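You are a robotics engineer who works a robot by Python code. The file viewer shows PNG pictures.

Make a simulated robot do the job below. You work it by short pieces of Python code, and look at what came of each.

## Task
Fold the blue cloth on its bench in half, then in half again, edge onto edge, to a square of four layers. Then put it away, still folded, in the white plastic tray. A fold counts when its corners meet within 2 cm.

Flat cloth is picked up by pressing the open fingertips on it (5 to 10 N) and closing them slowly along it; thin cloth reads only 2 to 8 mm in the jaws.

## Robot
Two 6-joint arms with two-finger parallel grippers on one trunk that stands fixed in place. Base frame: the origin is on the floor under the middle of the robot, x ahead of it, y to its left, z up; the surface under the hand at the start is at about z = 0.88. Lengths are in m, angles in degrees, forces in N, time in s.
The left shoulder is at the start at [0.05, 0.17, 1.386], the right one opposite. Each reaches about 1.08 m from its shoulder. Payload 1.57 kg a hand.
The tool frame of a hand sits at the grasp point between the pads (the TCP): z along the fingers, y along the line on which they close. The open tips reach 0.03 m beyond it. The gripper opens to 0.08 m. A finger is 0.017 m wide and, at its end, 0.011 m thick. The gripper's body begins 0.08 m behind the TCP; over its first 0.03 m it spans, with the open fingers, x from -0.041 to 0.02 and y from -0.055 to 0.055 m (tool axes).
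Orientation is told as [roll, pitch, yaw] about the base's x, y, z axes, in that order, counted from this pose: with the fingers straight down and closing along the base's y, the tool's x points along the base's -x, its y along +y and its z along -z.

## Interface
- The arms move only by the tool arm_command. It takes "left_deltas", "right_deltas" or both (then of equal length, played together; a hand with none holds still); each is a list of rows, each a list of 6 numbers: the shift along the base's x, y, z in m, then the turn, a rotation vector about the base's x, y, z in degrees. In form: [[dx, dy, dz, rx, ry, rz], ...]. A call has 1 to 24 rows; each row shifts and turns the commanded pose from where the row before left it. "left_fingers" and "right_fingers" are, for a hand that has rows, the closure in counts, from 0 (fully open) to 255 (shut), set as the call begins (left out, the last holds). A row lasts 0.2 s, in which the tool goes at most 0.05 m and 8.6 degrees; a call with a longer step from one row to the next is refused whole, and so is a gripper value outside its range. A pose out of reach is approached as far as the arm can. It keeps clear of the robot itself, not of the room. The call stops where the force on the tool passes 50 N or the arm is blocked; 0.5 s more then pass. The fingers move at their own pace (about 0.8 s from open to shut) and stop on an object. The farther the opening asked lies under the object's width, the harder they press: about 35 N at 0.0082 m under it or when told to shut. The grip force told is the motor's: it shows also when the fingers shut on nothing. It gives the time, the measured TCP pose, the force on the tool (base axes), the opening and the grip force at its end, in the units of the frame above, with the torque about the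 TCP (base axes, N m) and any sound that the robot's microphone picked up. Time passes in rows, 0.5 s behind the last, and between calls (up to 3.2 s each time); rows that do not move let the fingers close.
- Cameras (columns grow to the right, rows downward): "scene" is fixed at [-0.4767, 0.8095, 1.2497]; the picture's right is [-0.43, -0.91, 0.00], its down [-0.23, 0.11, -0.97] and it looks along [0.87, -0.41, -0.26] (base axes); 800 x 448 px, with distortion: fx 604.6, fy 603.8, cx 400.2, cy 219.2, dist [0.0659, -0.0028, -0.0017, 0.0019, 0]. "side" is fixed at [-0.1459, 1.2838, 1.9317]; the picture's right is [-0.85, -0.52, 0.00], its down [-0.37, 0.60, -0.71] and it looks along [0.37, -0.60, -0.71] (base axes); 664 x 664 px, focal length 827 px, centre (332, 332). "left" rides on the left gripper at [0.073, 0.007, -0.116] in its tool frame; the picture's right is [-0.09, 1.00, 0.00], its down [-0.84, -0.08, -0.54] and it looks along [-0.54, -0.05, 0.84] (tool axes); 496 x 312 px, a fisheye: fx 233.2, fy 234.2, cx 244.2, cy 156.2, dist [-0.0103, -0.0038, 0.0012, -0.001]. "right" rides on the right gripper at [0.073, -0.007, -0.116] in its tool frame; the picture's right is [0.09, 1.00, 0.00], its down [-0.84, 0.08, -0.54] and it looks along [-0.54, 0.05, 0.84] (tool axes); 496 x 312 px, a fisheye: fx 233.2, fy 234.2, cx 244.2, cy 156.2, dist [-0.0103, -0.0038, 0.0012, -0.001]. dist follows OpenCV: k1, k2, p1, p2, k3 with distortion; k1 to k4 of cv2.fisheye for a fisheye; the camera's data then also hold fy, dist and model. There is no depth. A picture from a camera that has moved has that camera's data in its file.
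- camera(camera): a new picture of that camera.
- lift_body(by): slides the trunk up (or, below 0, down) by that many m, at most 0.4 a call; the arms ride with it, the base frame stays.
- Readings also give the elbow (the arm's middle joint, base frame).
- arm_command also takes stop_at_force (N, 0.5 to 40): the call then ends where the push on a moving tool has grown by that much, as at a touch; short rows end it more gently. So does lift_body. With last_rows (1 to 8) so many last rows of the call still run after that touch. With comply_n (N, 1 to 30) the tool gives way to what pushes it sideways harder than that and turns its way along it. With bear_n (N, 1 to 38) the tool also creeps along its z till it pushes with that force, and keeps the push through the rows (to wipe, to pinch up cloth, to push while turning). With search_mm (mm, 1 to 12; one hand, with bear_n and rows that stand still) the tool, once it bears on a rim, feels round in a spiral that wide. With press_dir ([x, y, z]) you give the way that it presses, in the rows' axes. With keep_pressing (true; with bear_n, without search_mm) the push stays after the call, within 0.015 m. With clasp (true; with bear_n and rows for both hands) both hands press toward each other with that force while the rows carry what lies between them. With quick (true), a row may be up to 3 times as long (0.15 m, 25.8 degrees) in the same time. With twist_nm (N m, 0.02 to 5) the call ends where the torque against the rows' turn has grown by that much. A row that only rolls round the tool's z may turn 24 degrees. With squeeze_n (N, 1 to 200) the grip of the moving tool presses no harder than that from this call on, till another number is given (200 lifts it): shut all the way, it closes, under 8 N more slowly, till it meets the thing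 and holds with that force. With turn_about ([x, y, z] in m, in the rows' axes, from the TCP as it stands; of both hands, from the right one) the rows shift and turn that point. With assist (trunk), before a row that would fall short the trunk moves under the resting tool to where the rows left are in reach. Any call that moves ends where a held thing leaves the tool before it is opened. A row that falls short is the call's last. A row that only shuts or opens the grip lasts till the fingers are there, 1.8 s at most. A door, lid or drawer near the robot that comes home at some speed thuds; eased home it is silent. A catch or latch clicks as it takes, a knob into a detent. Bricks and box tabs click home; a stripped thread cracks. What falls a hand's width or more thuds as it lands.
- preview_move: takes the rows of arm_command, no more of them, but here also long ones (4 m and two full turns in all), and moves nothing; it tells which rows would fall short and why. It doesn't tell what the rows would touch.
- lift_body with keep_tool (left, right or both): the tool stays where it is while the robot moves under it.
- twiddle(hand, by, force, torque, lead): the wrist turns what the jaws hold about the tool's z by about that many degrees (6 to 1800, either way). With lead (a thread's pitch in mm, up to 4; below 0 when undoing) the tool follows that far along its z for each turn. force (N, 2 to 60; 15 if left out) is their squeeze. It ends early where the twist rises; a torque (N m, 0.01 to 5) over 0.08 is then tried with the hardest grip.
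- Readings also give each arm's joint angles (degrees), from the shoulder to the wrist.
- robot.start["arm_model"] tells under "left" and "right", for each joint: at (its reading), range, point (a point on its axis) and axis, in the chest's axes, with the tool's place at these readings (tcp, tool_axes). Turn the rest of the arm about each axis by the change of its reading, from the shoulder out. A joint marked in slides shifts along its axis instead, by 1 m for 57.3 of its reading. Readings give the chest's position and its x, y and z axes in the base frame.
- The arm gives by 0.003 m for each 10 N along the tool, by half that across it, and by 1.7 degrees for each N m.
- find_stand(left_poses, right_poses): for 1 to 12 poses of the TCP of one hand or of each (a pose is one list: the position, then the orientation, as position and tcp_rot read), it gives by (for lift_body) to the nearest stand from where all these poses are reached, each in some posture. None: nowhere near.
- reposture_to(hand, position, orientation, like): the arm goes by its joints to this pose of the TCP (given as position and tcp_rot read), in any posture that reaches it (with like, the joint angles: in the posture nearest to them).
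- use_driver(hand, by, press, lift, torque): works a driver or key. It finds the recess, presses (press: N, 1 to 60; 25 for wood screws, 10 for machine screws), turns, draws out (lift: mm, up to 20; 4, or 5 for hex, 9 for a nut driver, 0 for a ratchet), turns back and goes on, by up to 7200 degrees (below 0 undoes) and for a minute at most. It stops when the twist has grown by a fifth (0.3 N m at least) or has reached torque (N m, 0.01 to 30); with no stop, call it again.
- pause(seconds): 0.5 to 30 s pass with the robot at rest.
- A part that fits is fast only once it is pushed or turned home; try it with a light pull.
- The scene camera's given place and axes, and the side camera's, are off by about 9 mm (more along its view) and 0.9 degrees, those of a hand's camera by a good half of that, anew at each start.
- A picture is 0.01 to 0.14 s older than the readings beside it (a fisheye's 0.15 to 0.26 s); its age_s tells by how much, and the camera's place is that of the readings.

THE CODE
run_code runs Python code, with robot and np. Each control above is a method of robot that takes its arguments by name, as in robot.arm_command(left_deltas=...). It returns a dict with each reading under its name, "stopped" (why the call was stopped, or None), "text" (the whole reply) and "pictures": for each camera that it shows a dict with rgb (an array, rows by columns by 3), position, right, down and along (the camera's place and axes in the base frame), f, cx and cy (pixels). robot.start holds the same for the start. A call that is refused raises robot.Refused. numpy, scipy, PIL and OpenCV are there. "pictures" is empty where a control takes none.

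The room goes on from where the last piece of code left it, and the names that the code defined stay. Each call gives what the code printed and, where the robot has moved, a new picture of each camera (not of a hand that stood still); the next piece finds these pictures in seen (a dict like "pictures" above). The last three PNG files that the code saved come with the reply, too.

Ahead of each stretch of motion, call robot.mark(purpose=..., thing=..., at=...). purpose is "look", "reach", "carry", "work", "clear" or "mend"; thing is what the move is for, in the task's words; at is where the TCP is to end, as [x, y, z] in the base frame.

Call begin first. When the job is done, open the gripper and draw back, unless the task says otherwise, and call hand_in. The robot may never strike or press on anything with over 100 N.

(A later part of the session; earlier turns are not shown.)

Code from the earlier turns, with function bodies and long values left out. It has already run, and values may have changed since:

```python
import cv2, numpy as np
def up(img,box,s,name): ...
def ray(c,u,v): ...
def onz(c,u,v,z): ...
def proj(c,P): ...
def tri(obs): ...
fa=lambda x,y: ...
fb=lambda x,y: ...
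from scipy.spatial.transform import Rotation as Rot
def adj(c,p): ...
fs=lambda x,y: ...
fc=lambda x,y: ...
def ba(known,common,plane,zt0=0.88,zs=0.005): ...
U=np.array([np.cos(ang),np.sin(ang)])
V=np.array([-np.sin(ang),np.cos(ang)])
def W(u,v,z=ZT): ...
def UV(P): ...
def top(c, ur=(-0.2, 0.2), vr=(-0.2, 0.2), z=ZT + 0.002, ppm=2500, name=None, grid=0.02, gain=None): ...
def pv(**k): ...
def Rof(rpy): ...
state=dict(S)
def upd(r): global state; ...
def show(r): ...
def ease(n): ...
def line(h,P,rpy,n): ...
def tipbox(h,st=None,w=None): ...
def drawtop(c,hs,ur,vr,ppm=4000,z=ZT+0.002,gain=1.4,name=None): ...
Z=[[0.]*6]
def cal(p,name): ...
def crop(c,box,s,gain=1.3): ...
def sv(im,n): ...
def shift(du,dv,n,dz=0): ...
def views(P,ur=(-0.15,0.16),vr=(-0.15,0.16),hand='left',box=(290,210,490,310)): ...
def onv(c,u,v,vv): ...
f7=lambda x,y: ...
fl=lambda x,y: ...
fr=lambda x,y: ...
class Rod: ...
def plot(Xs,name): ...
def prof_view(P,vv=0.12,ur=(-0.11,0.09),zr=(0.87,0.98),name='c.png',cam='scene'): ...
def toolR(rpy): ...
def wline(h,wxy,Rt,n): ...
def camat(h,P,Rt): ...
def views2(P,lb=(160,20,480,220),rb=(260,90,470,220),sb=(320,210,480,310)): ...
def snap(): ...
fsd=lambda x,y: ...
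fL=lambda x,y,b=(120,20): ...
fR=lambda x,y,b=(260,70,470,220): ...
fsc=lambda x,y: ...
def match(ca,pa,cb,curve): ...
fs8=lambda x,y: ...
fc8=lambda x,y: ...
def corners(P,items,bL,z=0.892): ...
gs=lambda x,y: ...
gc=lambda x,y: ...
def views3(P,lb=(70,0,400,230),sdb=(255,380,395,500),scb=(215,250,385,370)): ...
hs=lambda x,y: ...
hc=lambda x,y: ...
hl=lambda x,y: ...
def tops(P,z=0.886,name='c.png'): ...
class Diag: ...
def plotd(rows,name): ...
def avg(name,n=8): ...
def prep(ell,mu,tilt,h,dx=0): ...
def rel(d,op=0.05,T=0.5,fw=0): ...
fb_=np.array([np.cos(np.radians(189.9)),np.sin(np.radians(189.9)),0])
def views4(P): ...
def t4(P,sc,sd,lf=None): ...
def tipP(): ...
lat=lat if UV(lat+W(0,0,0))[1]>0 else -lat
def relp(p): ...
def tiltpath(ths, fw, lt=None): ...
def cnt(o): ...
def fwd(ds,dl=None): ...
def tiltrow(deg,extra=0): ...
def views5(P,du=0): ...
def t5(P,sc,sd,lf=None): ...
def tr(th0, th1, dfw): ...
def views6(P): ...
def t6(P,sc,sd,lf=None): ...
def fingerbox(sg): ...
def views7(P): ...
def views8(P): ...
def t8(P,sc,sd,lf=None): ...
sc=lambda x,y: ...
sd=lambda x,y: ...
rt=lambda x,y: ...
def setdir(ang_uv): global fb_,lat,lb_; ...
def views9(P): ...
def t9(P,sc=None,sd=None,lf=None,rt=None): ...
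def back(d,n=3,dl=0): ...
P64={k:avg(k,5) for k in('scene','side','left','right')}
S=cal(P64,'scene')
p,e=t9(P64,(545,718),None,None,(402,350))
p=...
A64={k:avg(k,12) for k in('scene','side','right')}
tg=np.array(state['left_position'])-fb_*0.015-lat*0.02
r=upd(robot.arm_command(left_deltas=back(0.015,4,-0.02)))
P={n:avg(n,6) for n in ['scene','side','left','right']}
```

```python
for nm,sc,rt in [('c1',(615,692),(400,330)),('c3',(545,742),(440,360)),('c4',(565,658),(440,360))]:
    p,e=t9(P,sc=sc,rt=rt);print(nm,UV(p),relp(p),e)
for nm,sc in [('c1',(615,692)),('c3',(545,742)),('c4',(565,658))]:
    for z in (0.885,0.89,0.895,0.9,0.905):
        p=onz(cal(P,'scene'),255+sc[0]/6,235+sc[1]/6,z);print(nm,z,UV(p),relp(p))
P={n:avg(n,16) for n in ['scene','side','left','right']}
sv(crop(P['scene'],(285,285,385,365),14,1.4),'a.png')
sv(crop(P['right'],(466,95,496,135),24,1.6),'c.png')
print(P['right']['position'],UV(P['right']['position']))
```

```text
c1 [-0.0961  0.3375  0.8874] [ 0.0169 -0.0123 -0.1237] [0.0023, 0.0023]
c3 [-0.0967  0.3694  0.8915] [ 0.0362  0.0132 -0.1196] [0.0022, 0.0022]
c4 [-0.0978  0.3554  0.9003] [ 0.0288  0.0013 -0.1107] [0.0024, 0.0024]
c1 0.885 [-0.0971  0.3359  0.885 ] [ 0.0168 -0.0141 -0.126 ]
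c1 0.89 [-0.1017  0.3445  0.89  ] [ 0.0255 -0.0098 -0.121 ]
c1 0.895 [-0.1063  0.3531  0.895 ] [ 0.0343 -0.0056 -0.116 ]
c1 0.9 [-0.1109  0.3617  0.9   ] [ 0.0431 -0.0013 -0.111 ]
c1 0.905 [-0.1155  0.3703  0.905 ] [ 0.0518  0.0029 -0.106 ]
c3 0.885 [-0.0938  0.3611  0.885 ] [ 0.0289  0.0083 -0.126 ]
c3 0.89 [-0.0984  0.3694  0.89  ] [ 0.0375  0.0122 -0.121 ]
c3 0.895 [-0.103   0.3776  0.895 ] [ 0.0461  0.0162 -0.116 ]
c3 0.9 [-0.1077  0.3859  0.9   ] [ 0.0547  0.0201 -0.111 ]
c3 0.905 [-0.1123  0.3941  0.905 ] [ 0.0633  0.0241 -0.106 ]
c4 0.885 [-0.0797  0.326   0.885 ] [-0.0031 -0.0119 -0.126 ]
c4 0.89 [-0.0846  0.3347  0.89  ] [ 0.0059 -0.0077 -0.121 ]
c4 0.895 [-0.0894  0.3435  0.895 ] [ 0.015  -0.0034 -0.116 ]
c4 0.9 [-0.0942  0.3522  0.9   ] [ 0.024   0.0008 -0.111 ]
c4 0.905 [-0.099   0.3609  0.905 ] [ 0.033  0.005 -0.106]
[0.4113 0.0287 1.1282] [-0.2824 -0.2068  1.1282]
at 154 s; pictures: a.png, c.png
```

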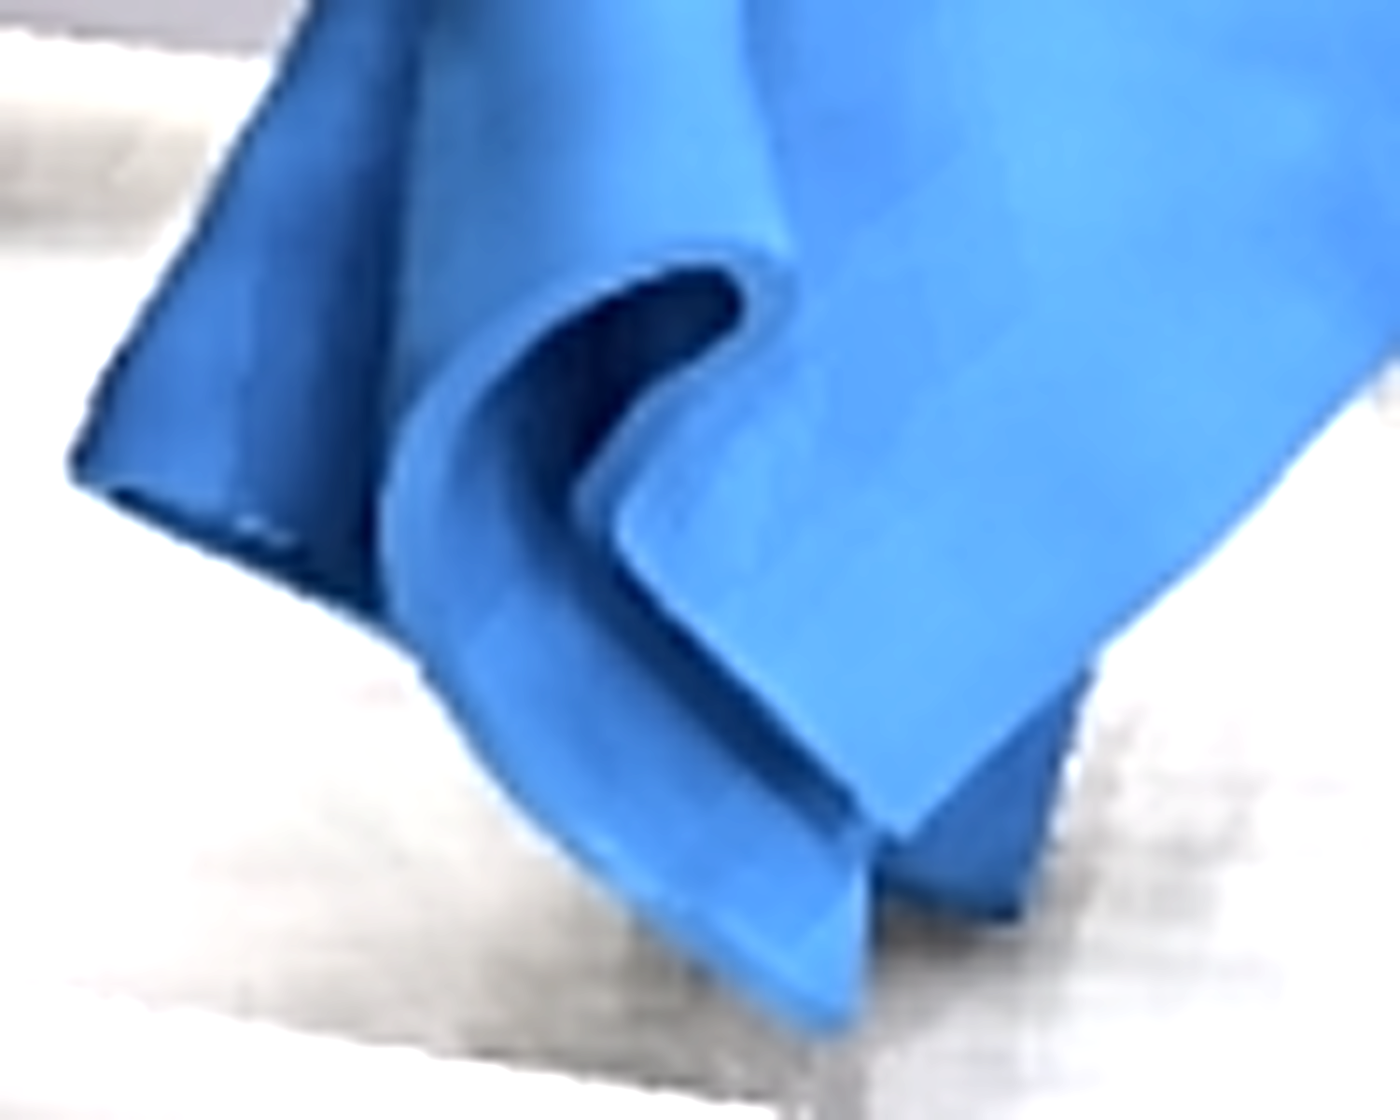

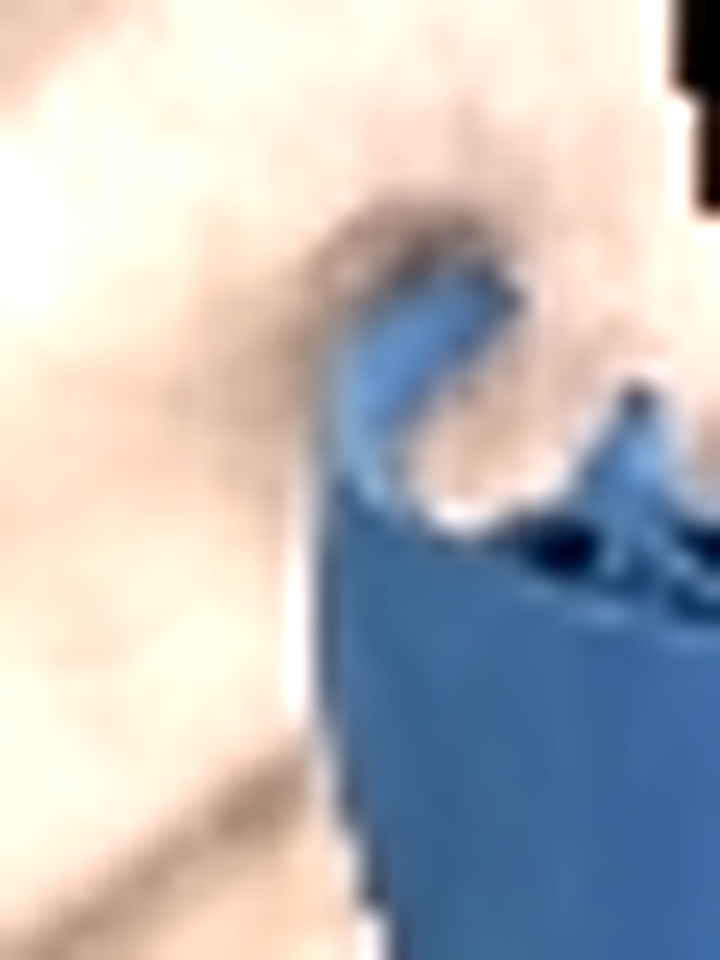

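```python
r=upd(robot.lift_body(by=-0.012));show(r)
Pm={n:avg(n,8) for n in ['scene','side','left','right']}
r=upd(robot.arm_command(left_deltas=shift(0.002,-0.02,4)));show(r);print(UV(tipP()))
P={n:avg(n,8) for n in ['scene','side','left','right']}
def views10(P,Q=None):
    a=crop(P['scene'],(295,295,405,375),8,1.4)
    if Q is not None: a=np.hstack([crop(Q['scene'],(295,295,405,375),8,1.4),a])
    sv(a,'a.png')
    c=crop(P['right'],(456,80,496,135),14,1.6)
    if Q is not None: c=np.hstack([crop(Q['right'],(456,80,496,135),14,1.6),c])
    sv(c,'c.png')
    sv(np.hstack([crop(P['side'],(320,365,450,515),5,1.3),crop(P['left'],(130,0,380,187),4,1.4)[:748].repeat(1,0)[:750] if False else cv2.resize(crop(P['left'],(130,0,380,187),4,1.4),(1000,750))]),'b.png')
views10(P,Pm)
```

```text
stopped: None t 154.3 chest z 1.2428
left uvz [-0.068   0.3362  1.0269] rot [-12.7, -0.4, -62.4] F [0.6, 0.1, 0.0] T [0.0, -0.06, -0.12] open 0.0091 gf 21.3 q [64.6, 0.0, 1.8, 2.6, -7.5, -100.3, -127.7]
right uvz [-0.1554 -0.1984  1.062 ] rot [-0.1, -35.1, 41.8] F [0.4, -0.3, 0.9] T [0.0, 0.03, 0.02] open 0.0801 gf 0.1 q [-29.6, 0.0, 0.3, 0.3, 8.4, -55.7, -14.8]
stopped: None t 156.0 chest z 1.2429
left uvz [-0.067   0.3145  1.0288] rot [-12.7, -0.1, -62.4] F [0.1, -0.5, 0.1] T [-0.01, -0.02, -0.1] open 0.0091 gf 21.4 q [62.1, 0.0, 1.6, 2.4, -7.1, -100.5, -125.3]
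right uvz [-0.1573 -0.1991  1.0629] rot [0.0, -35.1, 41.8] F [-0.1, -0.3, -0.5] T [-0.02, -0.01, -0.02] open 0.0801 gf 0.0 q [-29.6, 0.0, 0.3, 0.3, 8.4, -55.7, -14.8]
[-0.0734  0.316   0.9995]
at 156 s; pictures: scene, right, left, side, a.png, c.png, b.png
```

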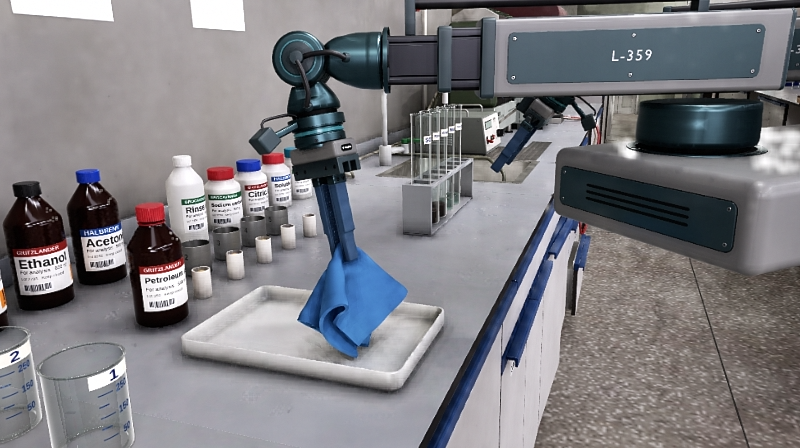

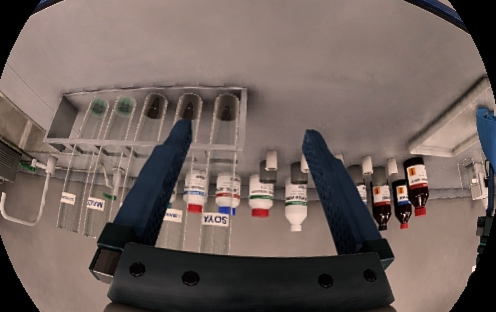

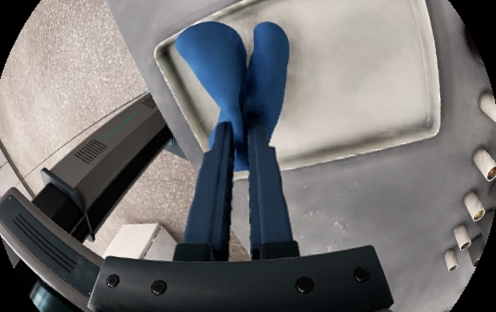

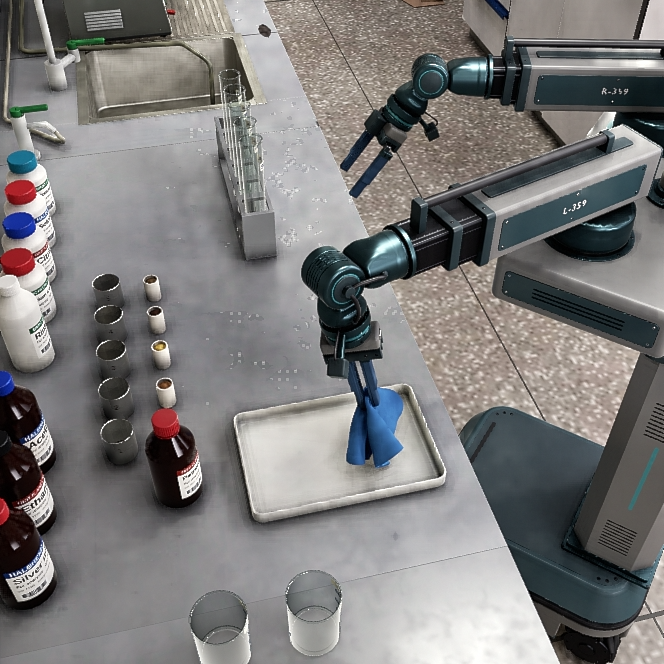

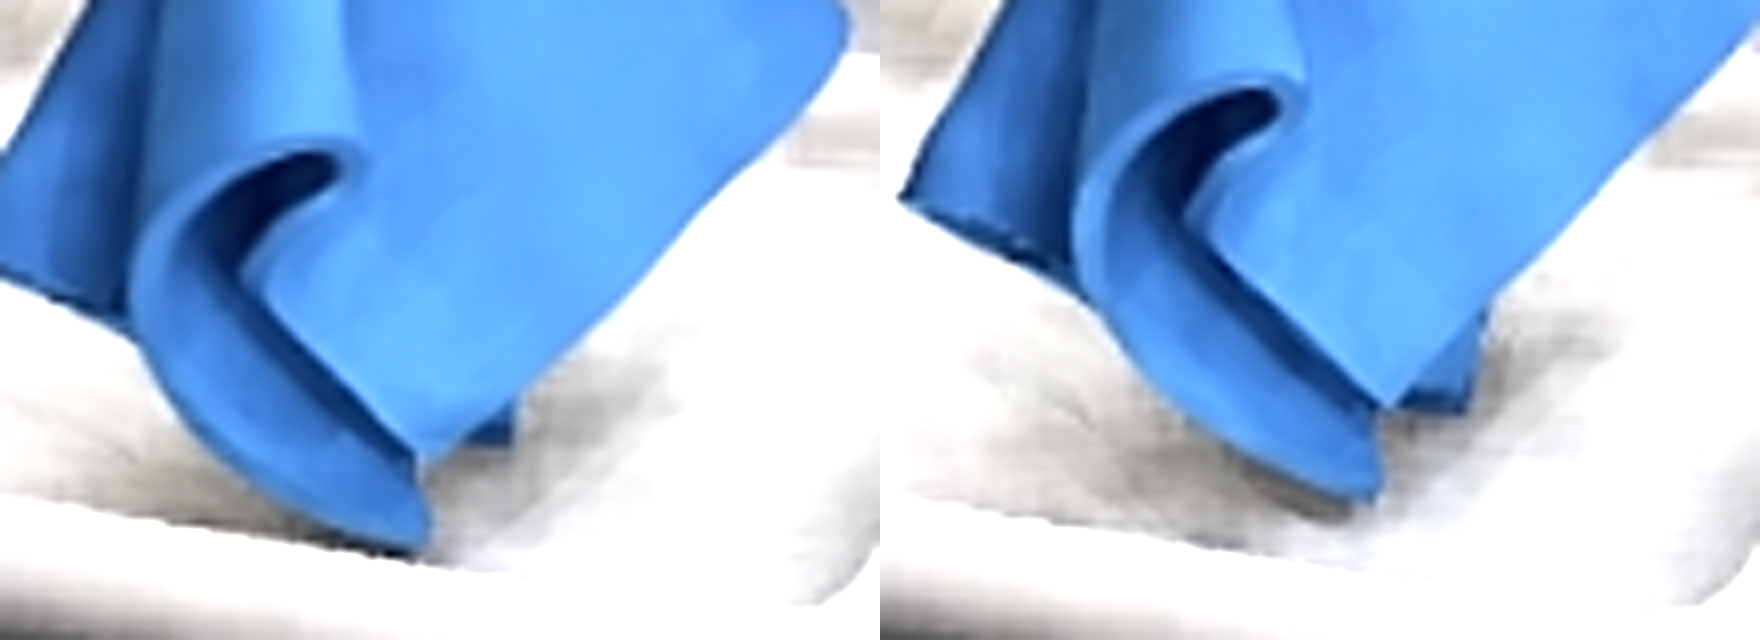

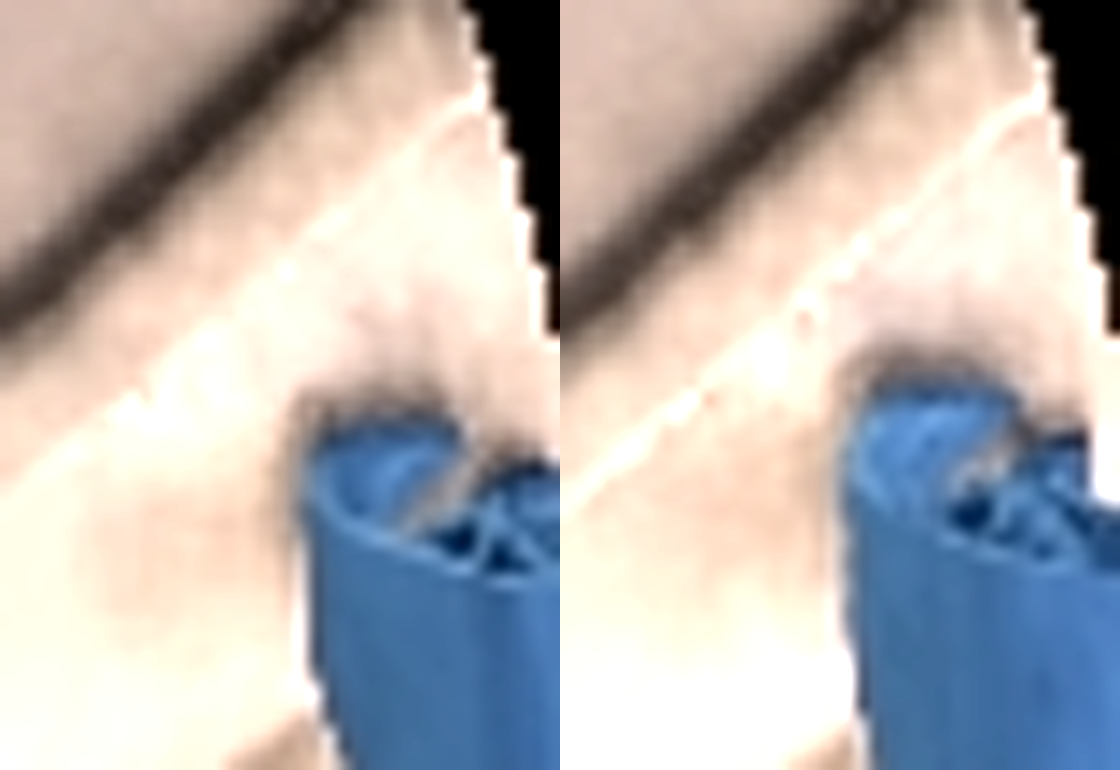

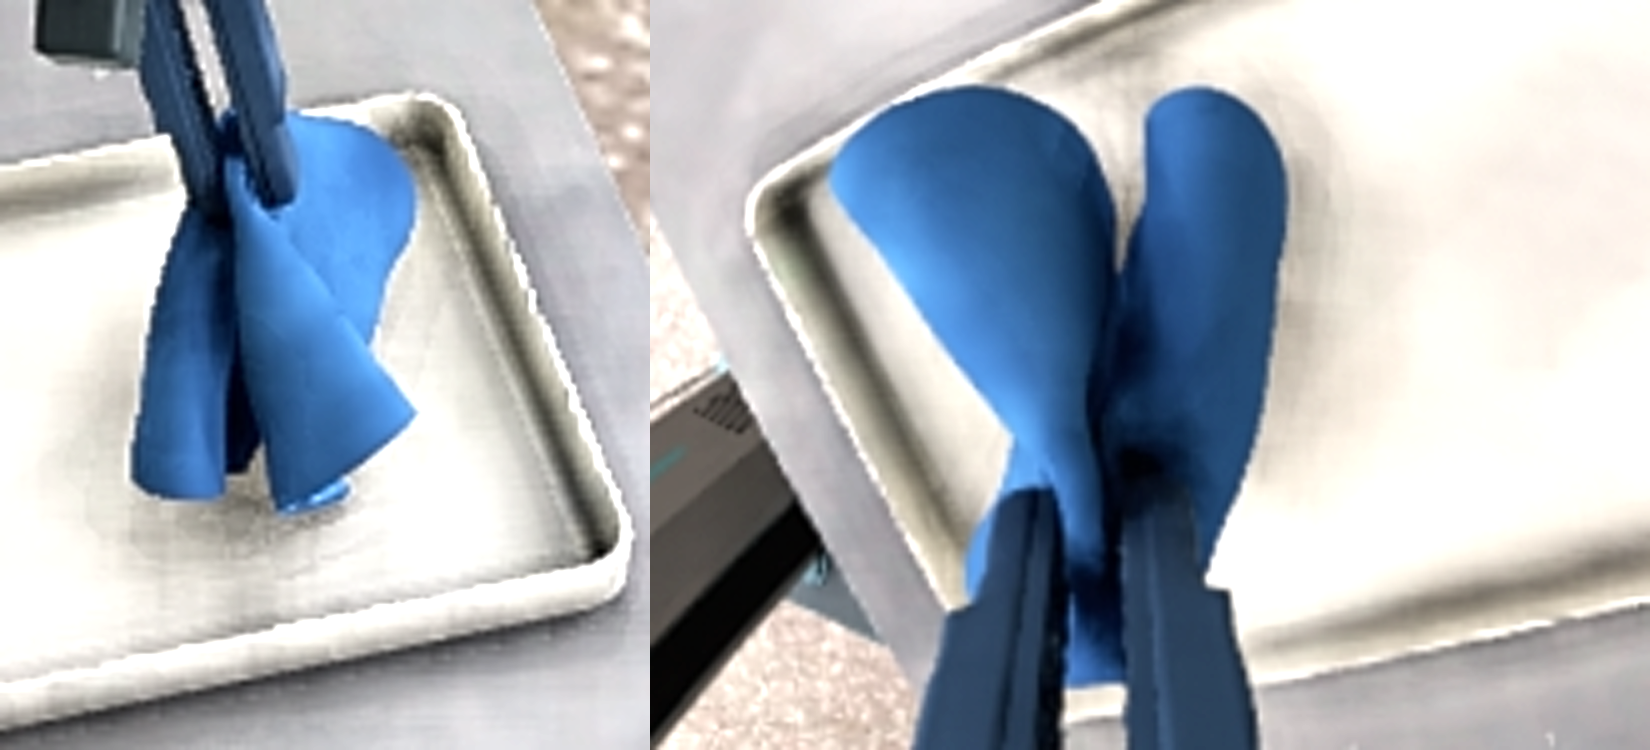

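```python
def t10(P,sc=None,rt=None,sd=None):
    obs=[]
    if sc: obs.append((cal(P,'scene'),295+sc[0]/8-0.44,295+sc[1]/8-0.44))
    if rt: obs.append((P['right'],456+rt[0]/14-0.46,80+rt[1]/14-0.46))
    if sd: obs.append((cal(P,'side'),320+sd[0]/5-0.4,365+sd[1]/5-0.4))
    return tri(obs)
def o10(P,sc,z): return onz(cal(P,'scene'),295+sc[0]/8-0.44,295+sc[1]/8-0.44,z)
for nm,Q,sc,z in [('c1m',Pm,(513,443),0.885),('c3m',Pm,(425,548),0.885),('c1',P,(588,412),0.885),('c3',P,(497,500),0.885),('c4',P,(507,405),0.89),('c4',P,(507,405),0.895)]:
    p=o10(Q,sc,z);print(nm,UV(p),relp(p))
print(t10(P,(588,412),(460,400)),t10(P,(497,500),(528,435)),t10(P,(497,500),None,(348,488)))
for a in [t10(P,(588,412),(460,400)),t10(P,(497,500),(528,435)),t10(P,(497,500),None,(348,488))]:print(UV(a[0]))
# lobes
S=cal(P,'scene');D=cal(P,'side')
for nm,a,b in [('m12',(297.5,319.5),(320+160/5,365+497/5)),('m34',(346.5,304.5),(320+415/5,365+412/5)),('m41',(407,290),(320+410/5,365+175/5))]:
    p,e=tri([(S,*a),(D,*b)]);print(nm,UV(p),UV(p)-UV(tipP()),e)
P={n:avg(n,16) for n in ['scene','side','left','right']}
sv(crop(P['scene'],(290,240,415,370),9,1.4),'a.png')
```

```text
c1m [-0.098   0.3344  0.885 ] [ 0.0307  0.0004 -0.1145]
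c3m [-0.1012  0.3701  0.885 ] [ 0.0543  0.0274 -0.1145]
c1 [-0.1044  0.3202  0.885 ] [ 0.0275 -0.0149 -0.1145]
c3 [-0.1044  0.3523  0.885 ] [ 0.0464  0.0111 -0.1145]
c4 [-0.0957  0.3317  0.89  ] [ 0.0273 -0.0004 -0.1095]
c4 [-0.1004  0.3405  0.895 ] [ 0.0363  0.004  -0.1045]
(array([0.1946, 0.5434, 0.8872]), [0.0014, 0.0014]) (array([0.174 , 0.5669, 0.8866]), [0.0009, 0.0009]) (array([0.1763, 0.5644, 0.885 ]), [0.0011, 0.0011])
[-0.1046  0.3226  0.8872]
[-0.1045  0.3539  0.8866]
[-0.1044  0.3504  0.885 ]
m12 [-0.0384  0.3806  0.9364] [ 0.035   0.0646 -0.0631] [0.0003, 0.0003]
m34 [-0.1121  0.3883  0.9711] [-0.0387  0.0723 -0.0284] [0.0004, 0.0004]
m41 [-0.1399  0.2789  0.9508] [-0.0665 -0.0371 -0.0487] [0.0032, 0.0032]
at 156 s; pictures: a.png
```

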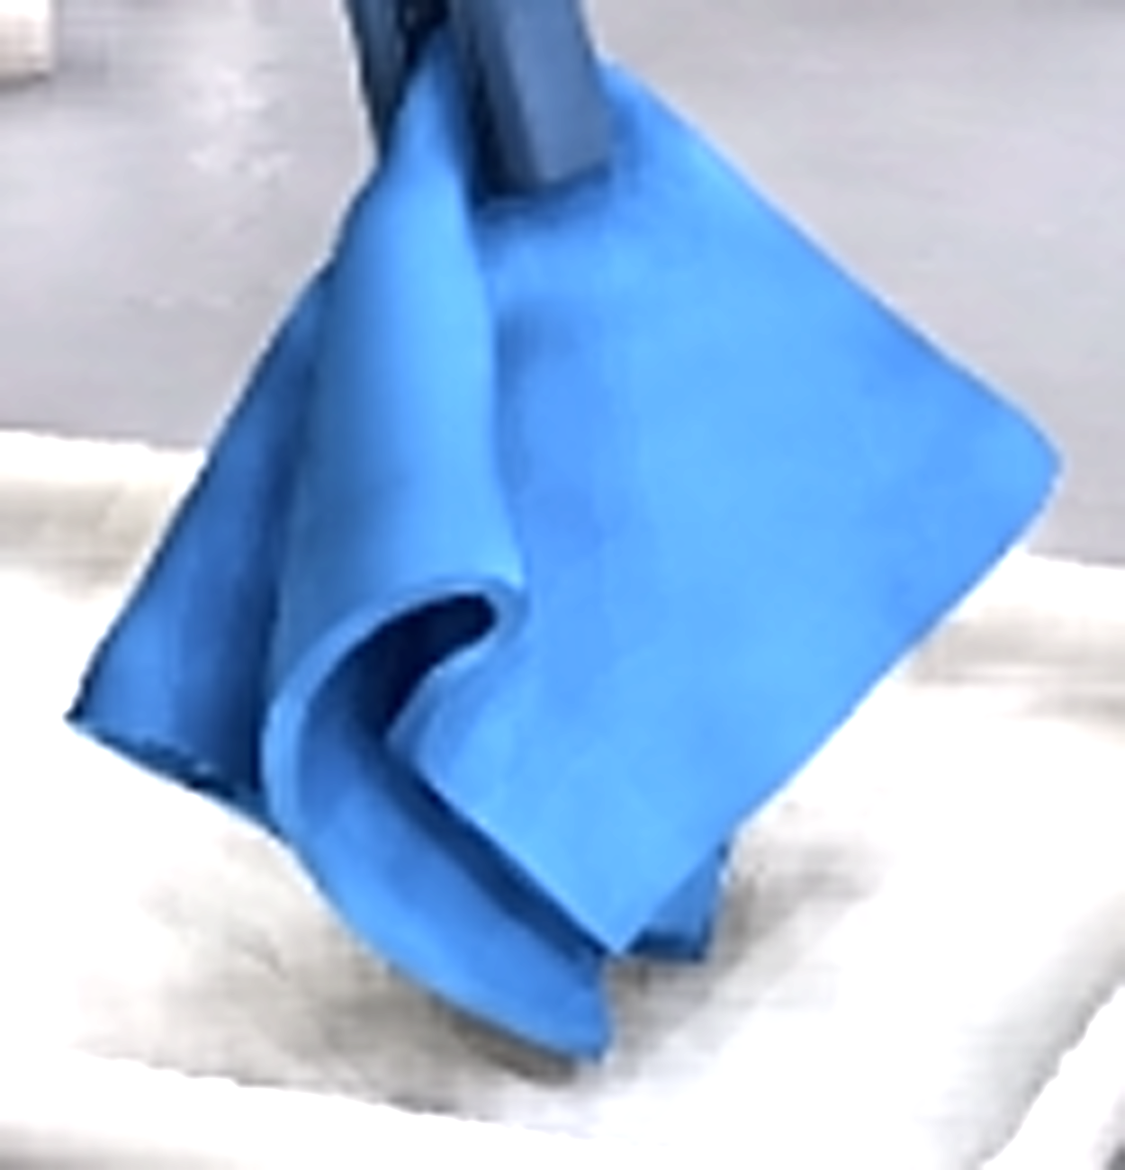

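```python
print(state["left joints allow a turn about the tool's z of"],state['trunk travel left (down, up)'])
def yawrows(dyaw,du,dv,n):
    # turn about the vertical through the fingertips while these move by (du,dv)
    t0=tipP();p0=np.array(state['left_position']);s=ease(n);Pp=[]
    for k in s:
        Pp.append(t0+np.array([*((du*U+dv*V)*k),0])+Rot.from_rotvec([0,0,np.radians(dyaw*k)]).apply(p0-t0))
    return [list(map(float,[*(Pp[i+1]-Pp[i]),0,0,dyaw*(s[i+1]-s[i])])) for i in range(n)]
rows=yawrows(20,0.012,-0.002,5)
print(robot.preview_move(left_deltas=rows)['text'])
```

```text
[40.0, -290.0] [-0.749, 0.221]
every row is in reach
at 156 s; pictures: scene, side
```

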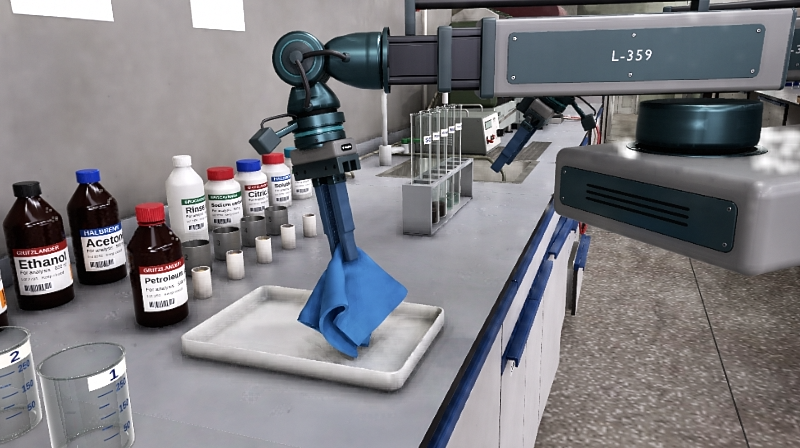

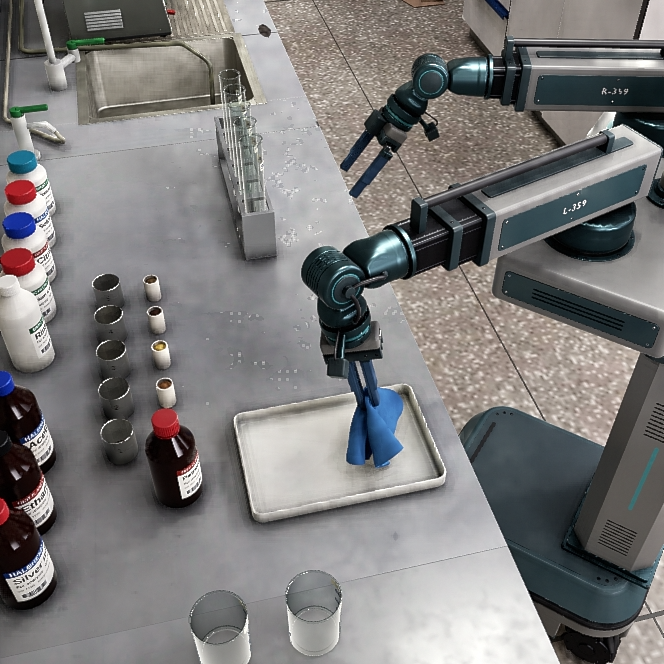

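```python
robot.mark(purpose="mend",thing="blue cloth",at=[float(x) for x in W(0.0,0.305,0.93)])
Pm=P
r=upd(robot.arm_command(left_deltas=rows));show(r);print(UV(tipP()))
P={n:avg(n,10) for n in ['scene','side','left','right']}
views10(P,Pm)
```

```text
stopped: None t 157.5 chest z 1.2429
left uvz [-0.0534  0.3173  1.027 ] rot [-12.5, -0.4, -42.5] F [-0.5, 0.4, -0.8] T [-0.03, -0.01, -0.12] open 0.0088 gf 21.2 q [63.6, 0.0, 2.1, 2.9, -3.2, -101.9, -106.6]
right uvz [-0.1573 -0.199   1.0629] rot [0.0, -35.1, 41.8] F [0.2, 0.6, -0.2] T [-0.01, 0.03, 0.02] open 0.0801 gf 0.1 q [-29.6, 0.0, 0.3, 0.3, 8.4, -55.7, -14.8]
[-0.0598  0.3164  0.9977]
at 158 s; pictures: scene, left, side, a.png, c.png, b.png
```

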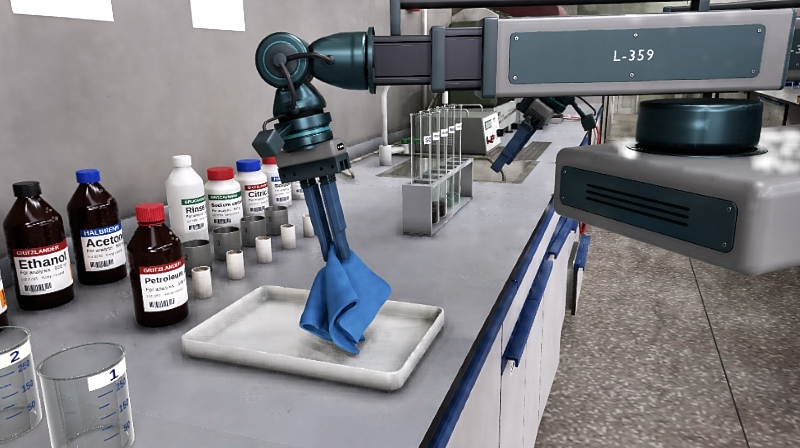

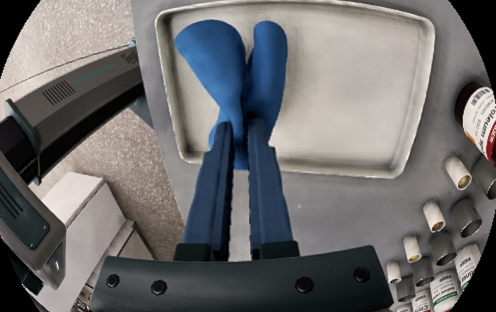

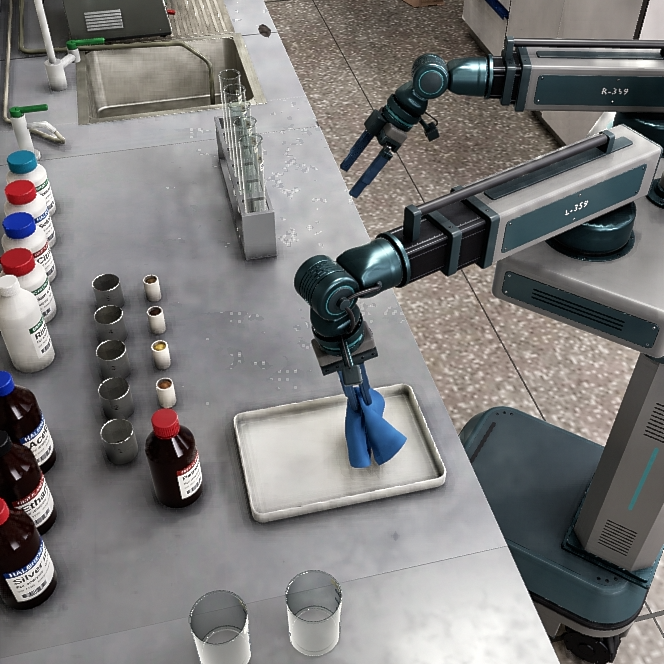

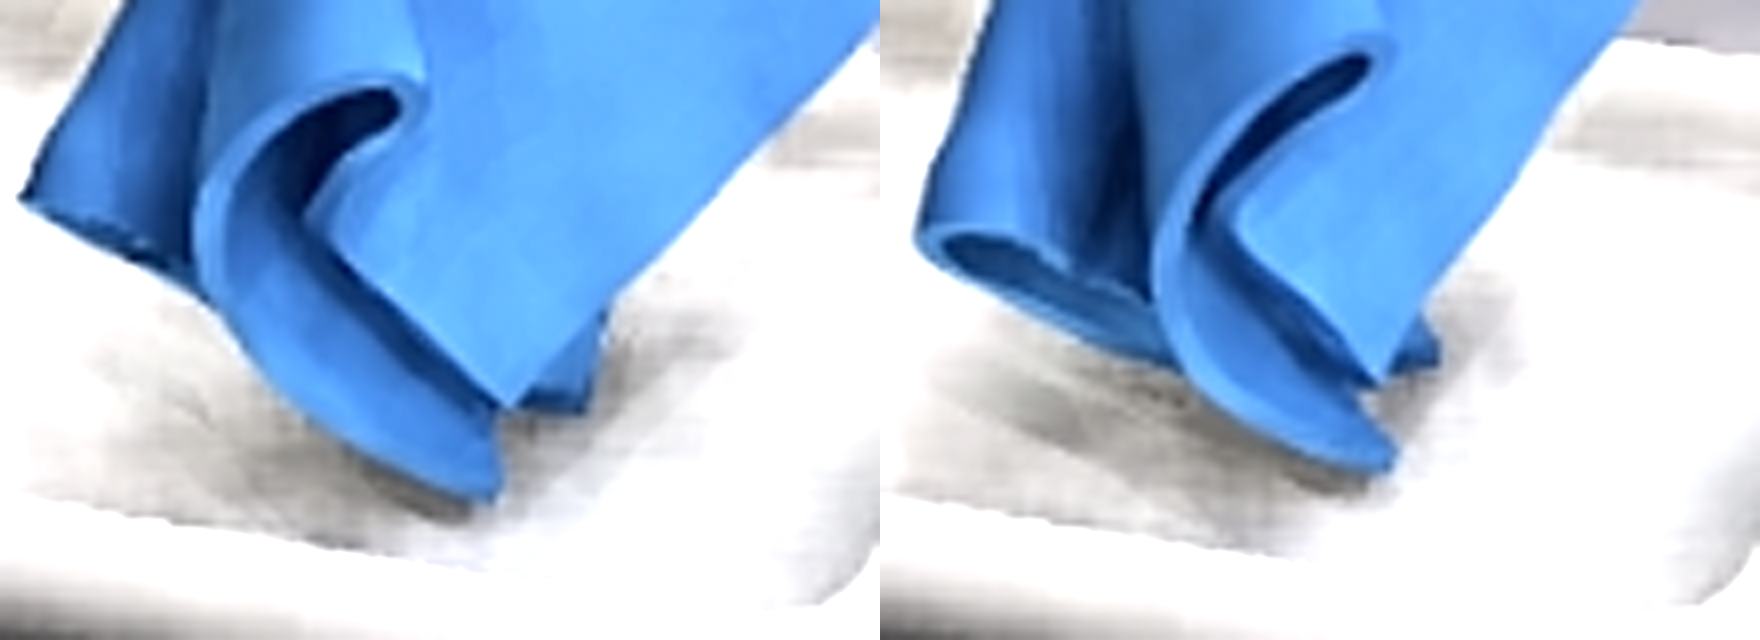

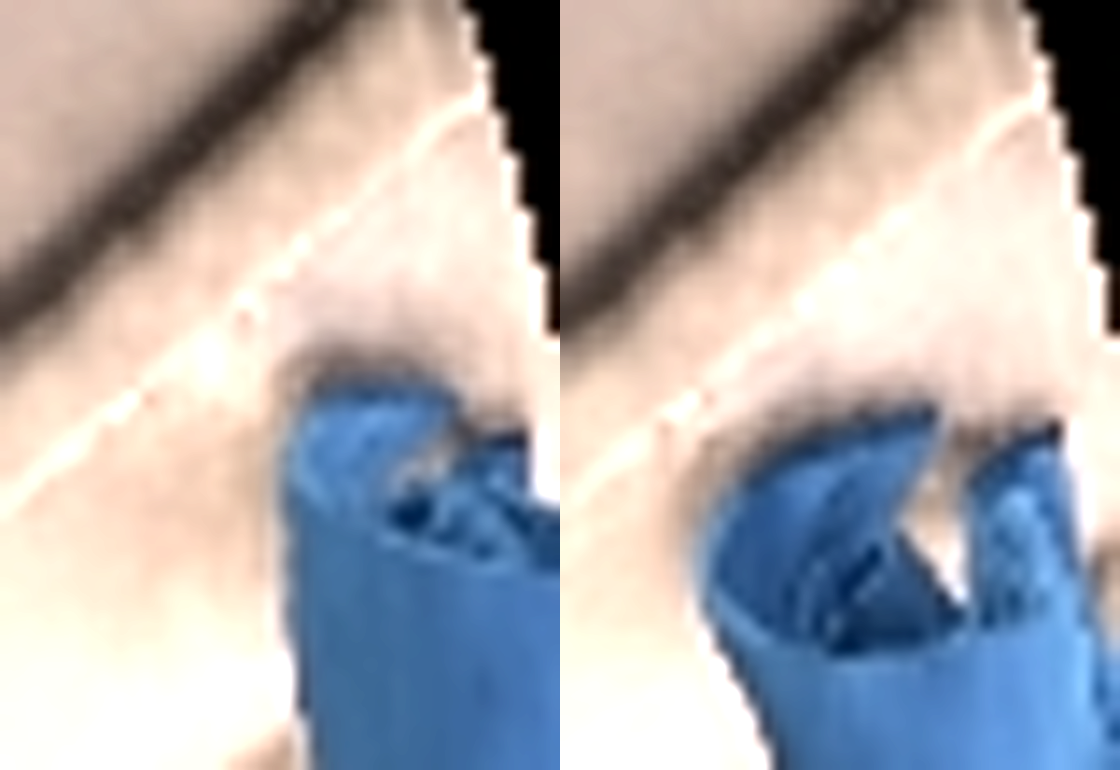

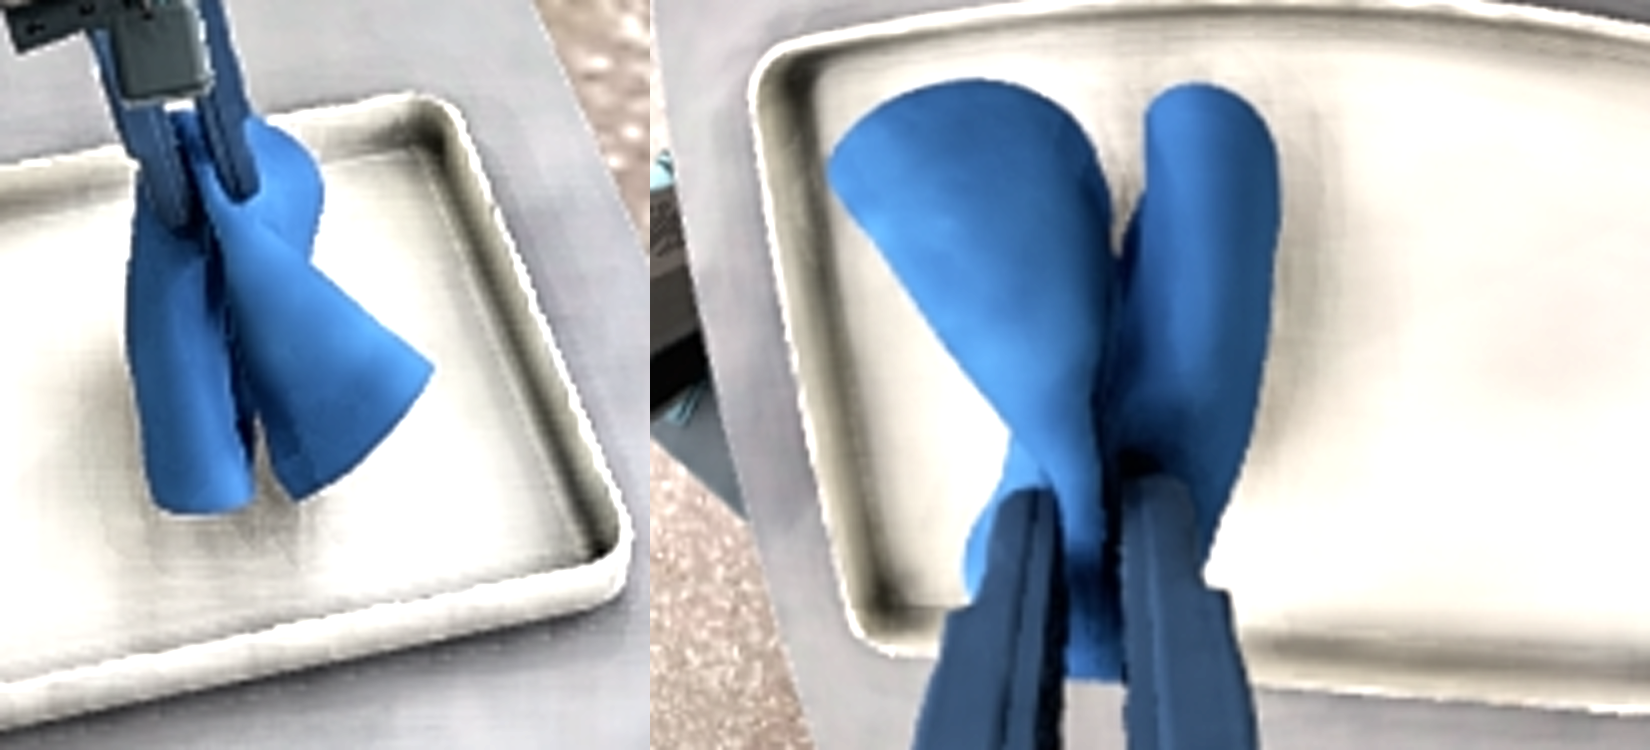

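```python
P={n:avg(n,24) for n in ['scene','right']}|{n:avg(n,6) for n in ['side','left']}
im=P['right']['rgb'][100:145,460:496].astype(float)
im=cv2.resize(im,None,fx=24,fy=24,interpolation=cv2.INTER_LANCZOS4)
g=np.clip((im[...,2]-20)*2.2,0,255)
sv(np.hstack([np.clip(im*1.7,0,255),np.dstack([g]*3)]).astype(np.uint8),'c.png')
sv(crop(P['scene'],(295,300,375,365),18,1.5),'a.png')
for nm,sc,rt in [('c1',(560,355),(378,410)),('c3',(512,465),(500,435)),('c4',(500,383),(450,490))]:
    p,e=t10(P,sc,rt);print(nm,UV(p),e,UV(o10(P,sc,0.885)),UV(o10(P,sc,0.89)))
```

```text
c1 [-0.0928  0.3073  0.8873] [0.0002, 0.0002] [-0.0909  0.3035  0.885 ] [-0.0956  0.3125  0.89  ]
c3 [-0.1022  0.3442  0.8875] [0.001, 0.001] [-0.1013  0.3411  0.885 ] [-0.1058  0.3496  0.89  ]
c4 [-0.093   0.3313  0.8946] [0.0018, 0.0018] [-0.0864  0.3164  0.885 ] [-0.0911  0.3253  0.89  ]
at 158 s; pictures: c.png, a.png
```

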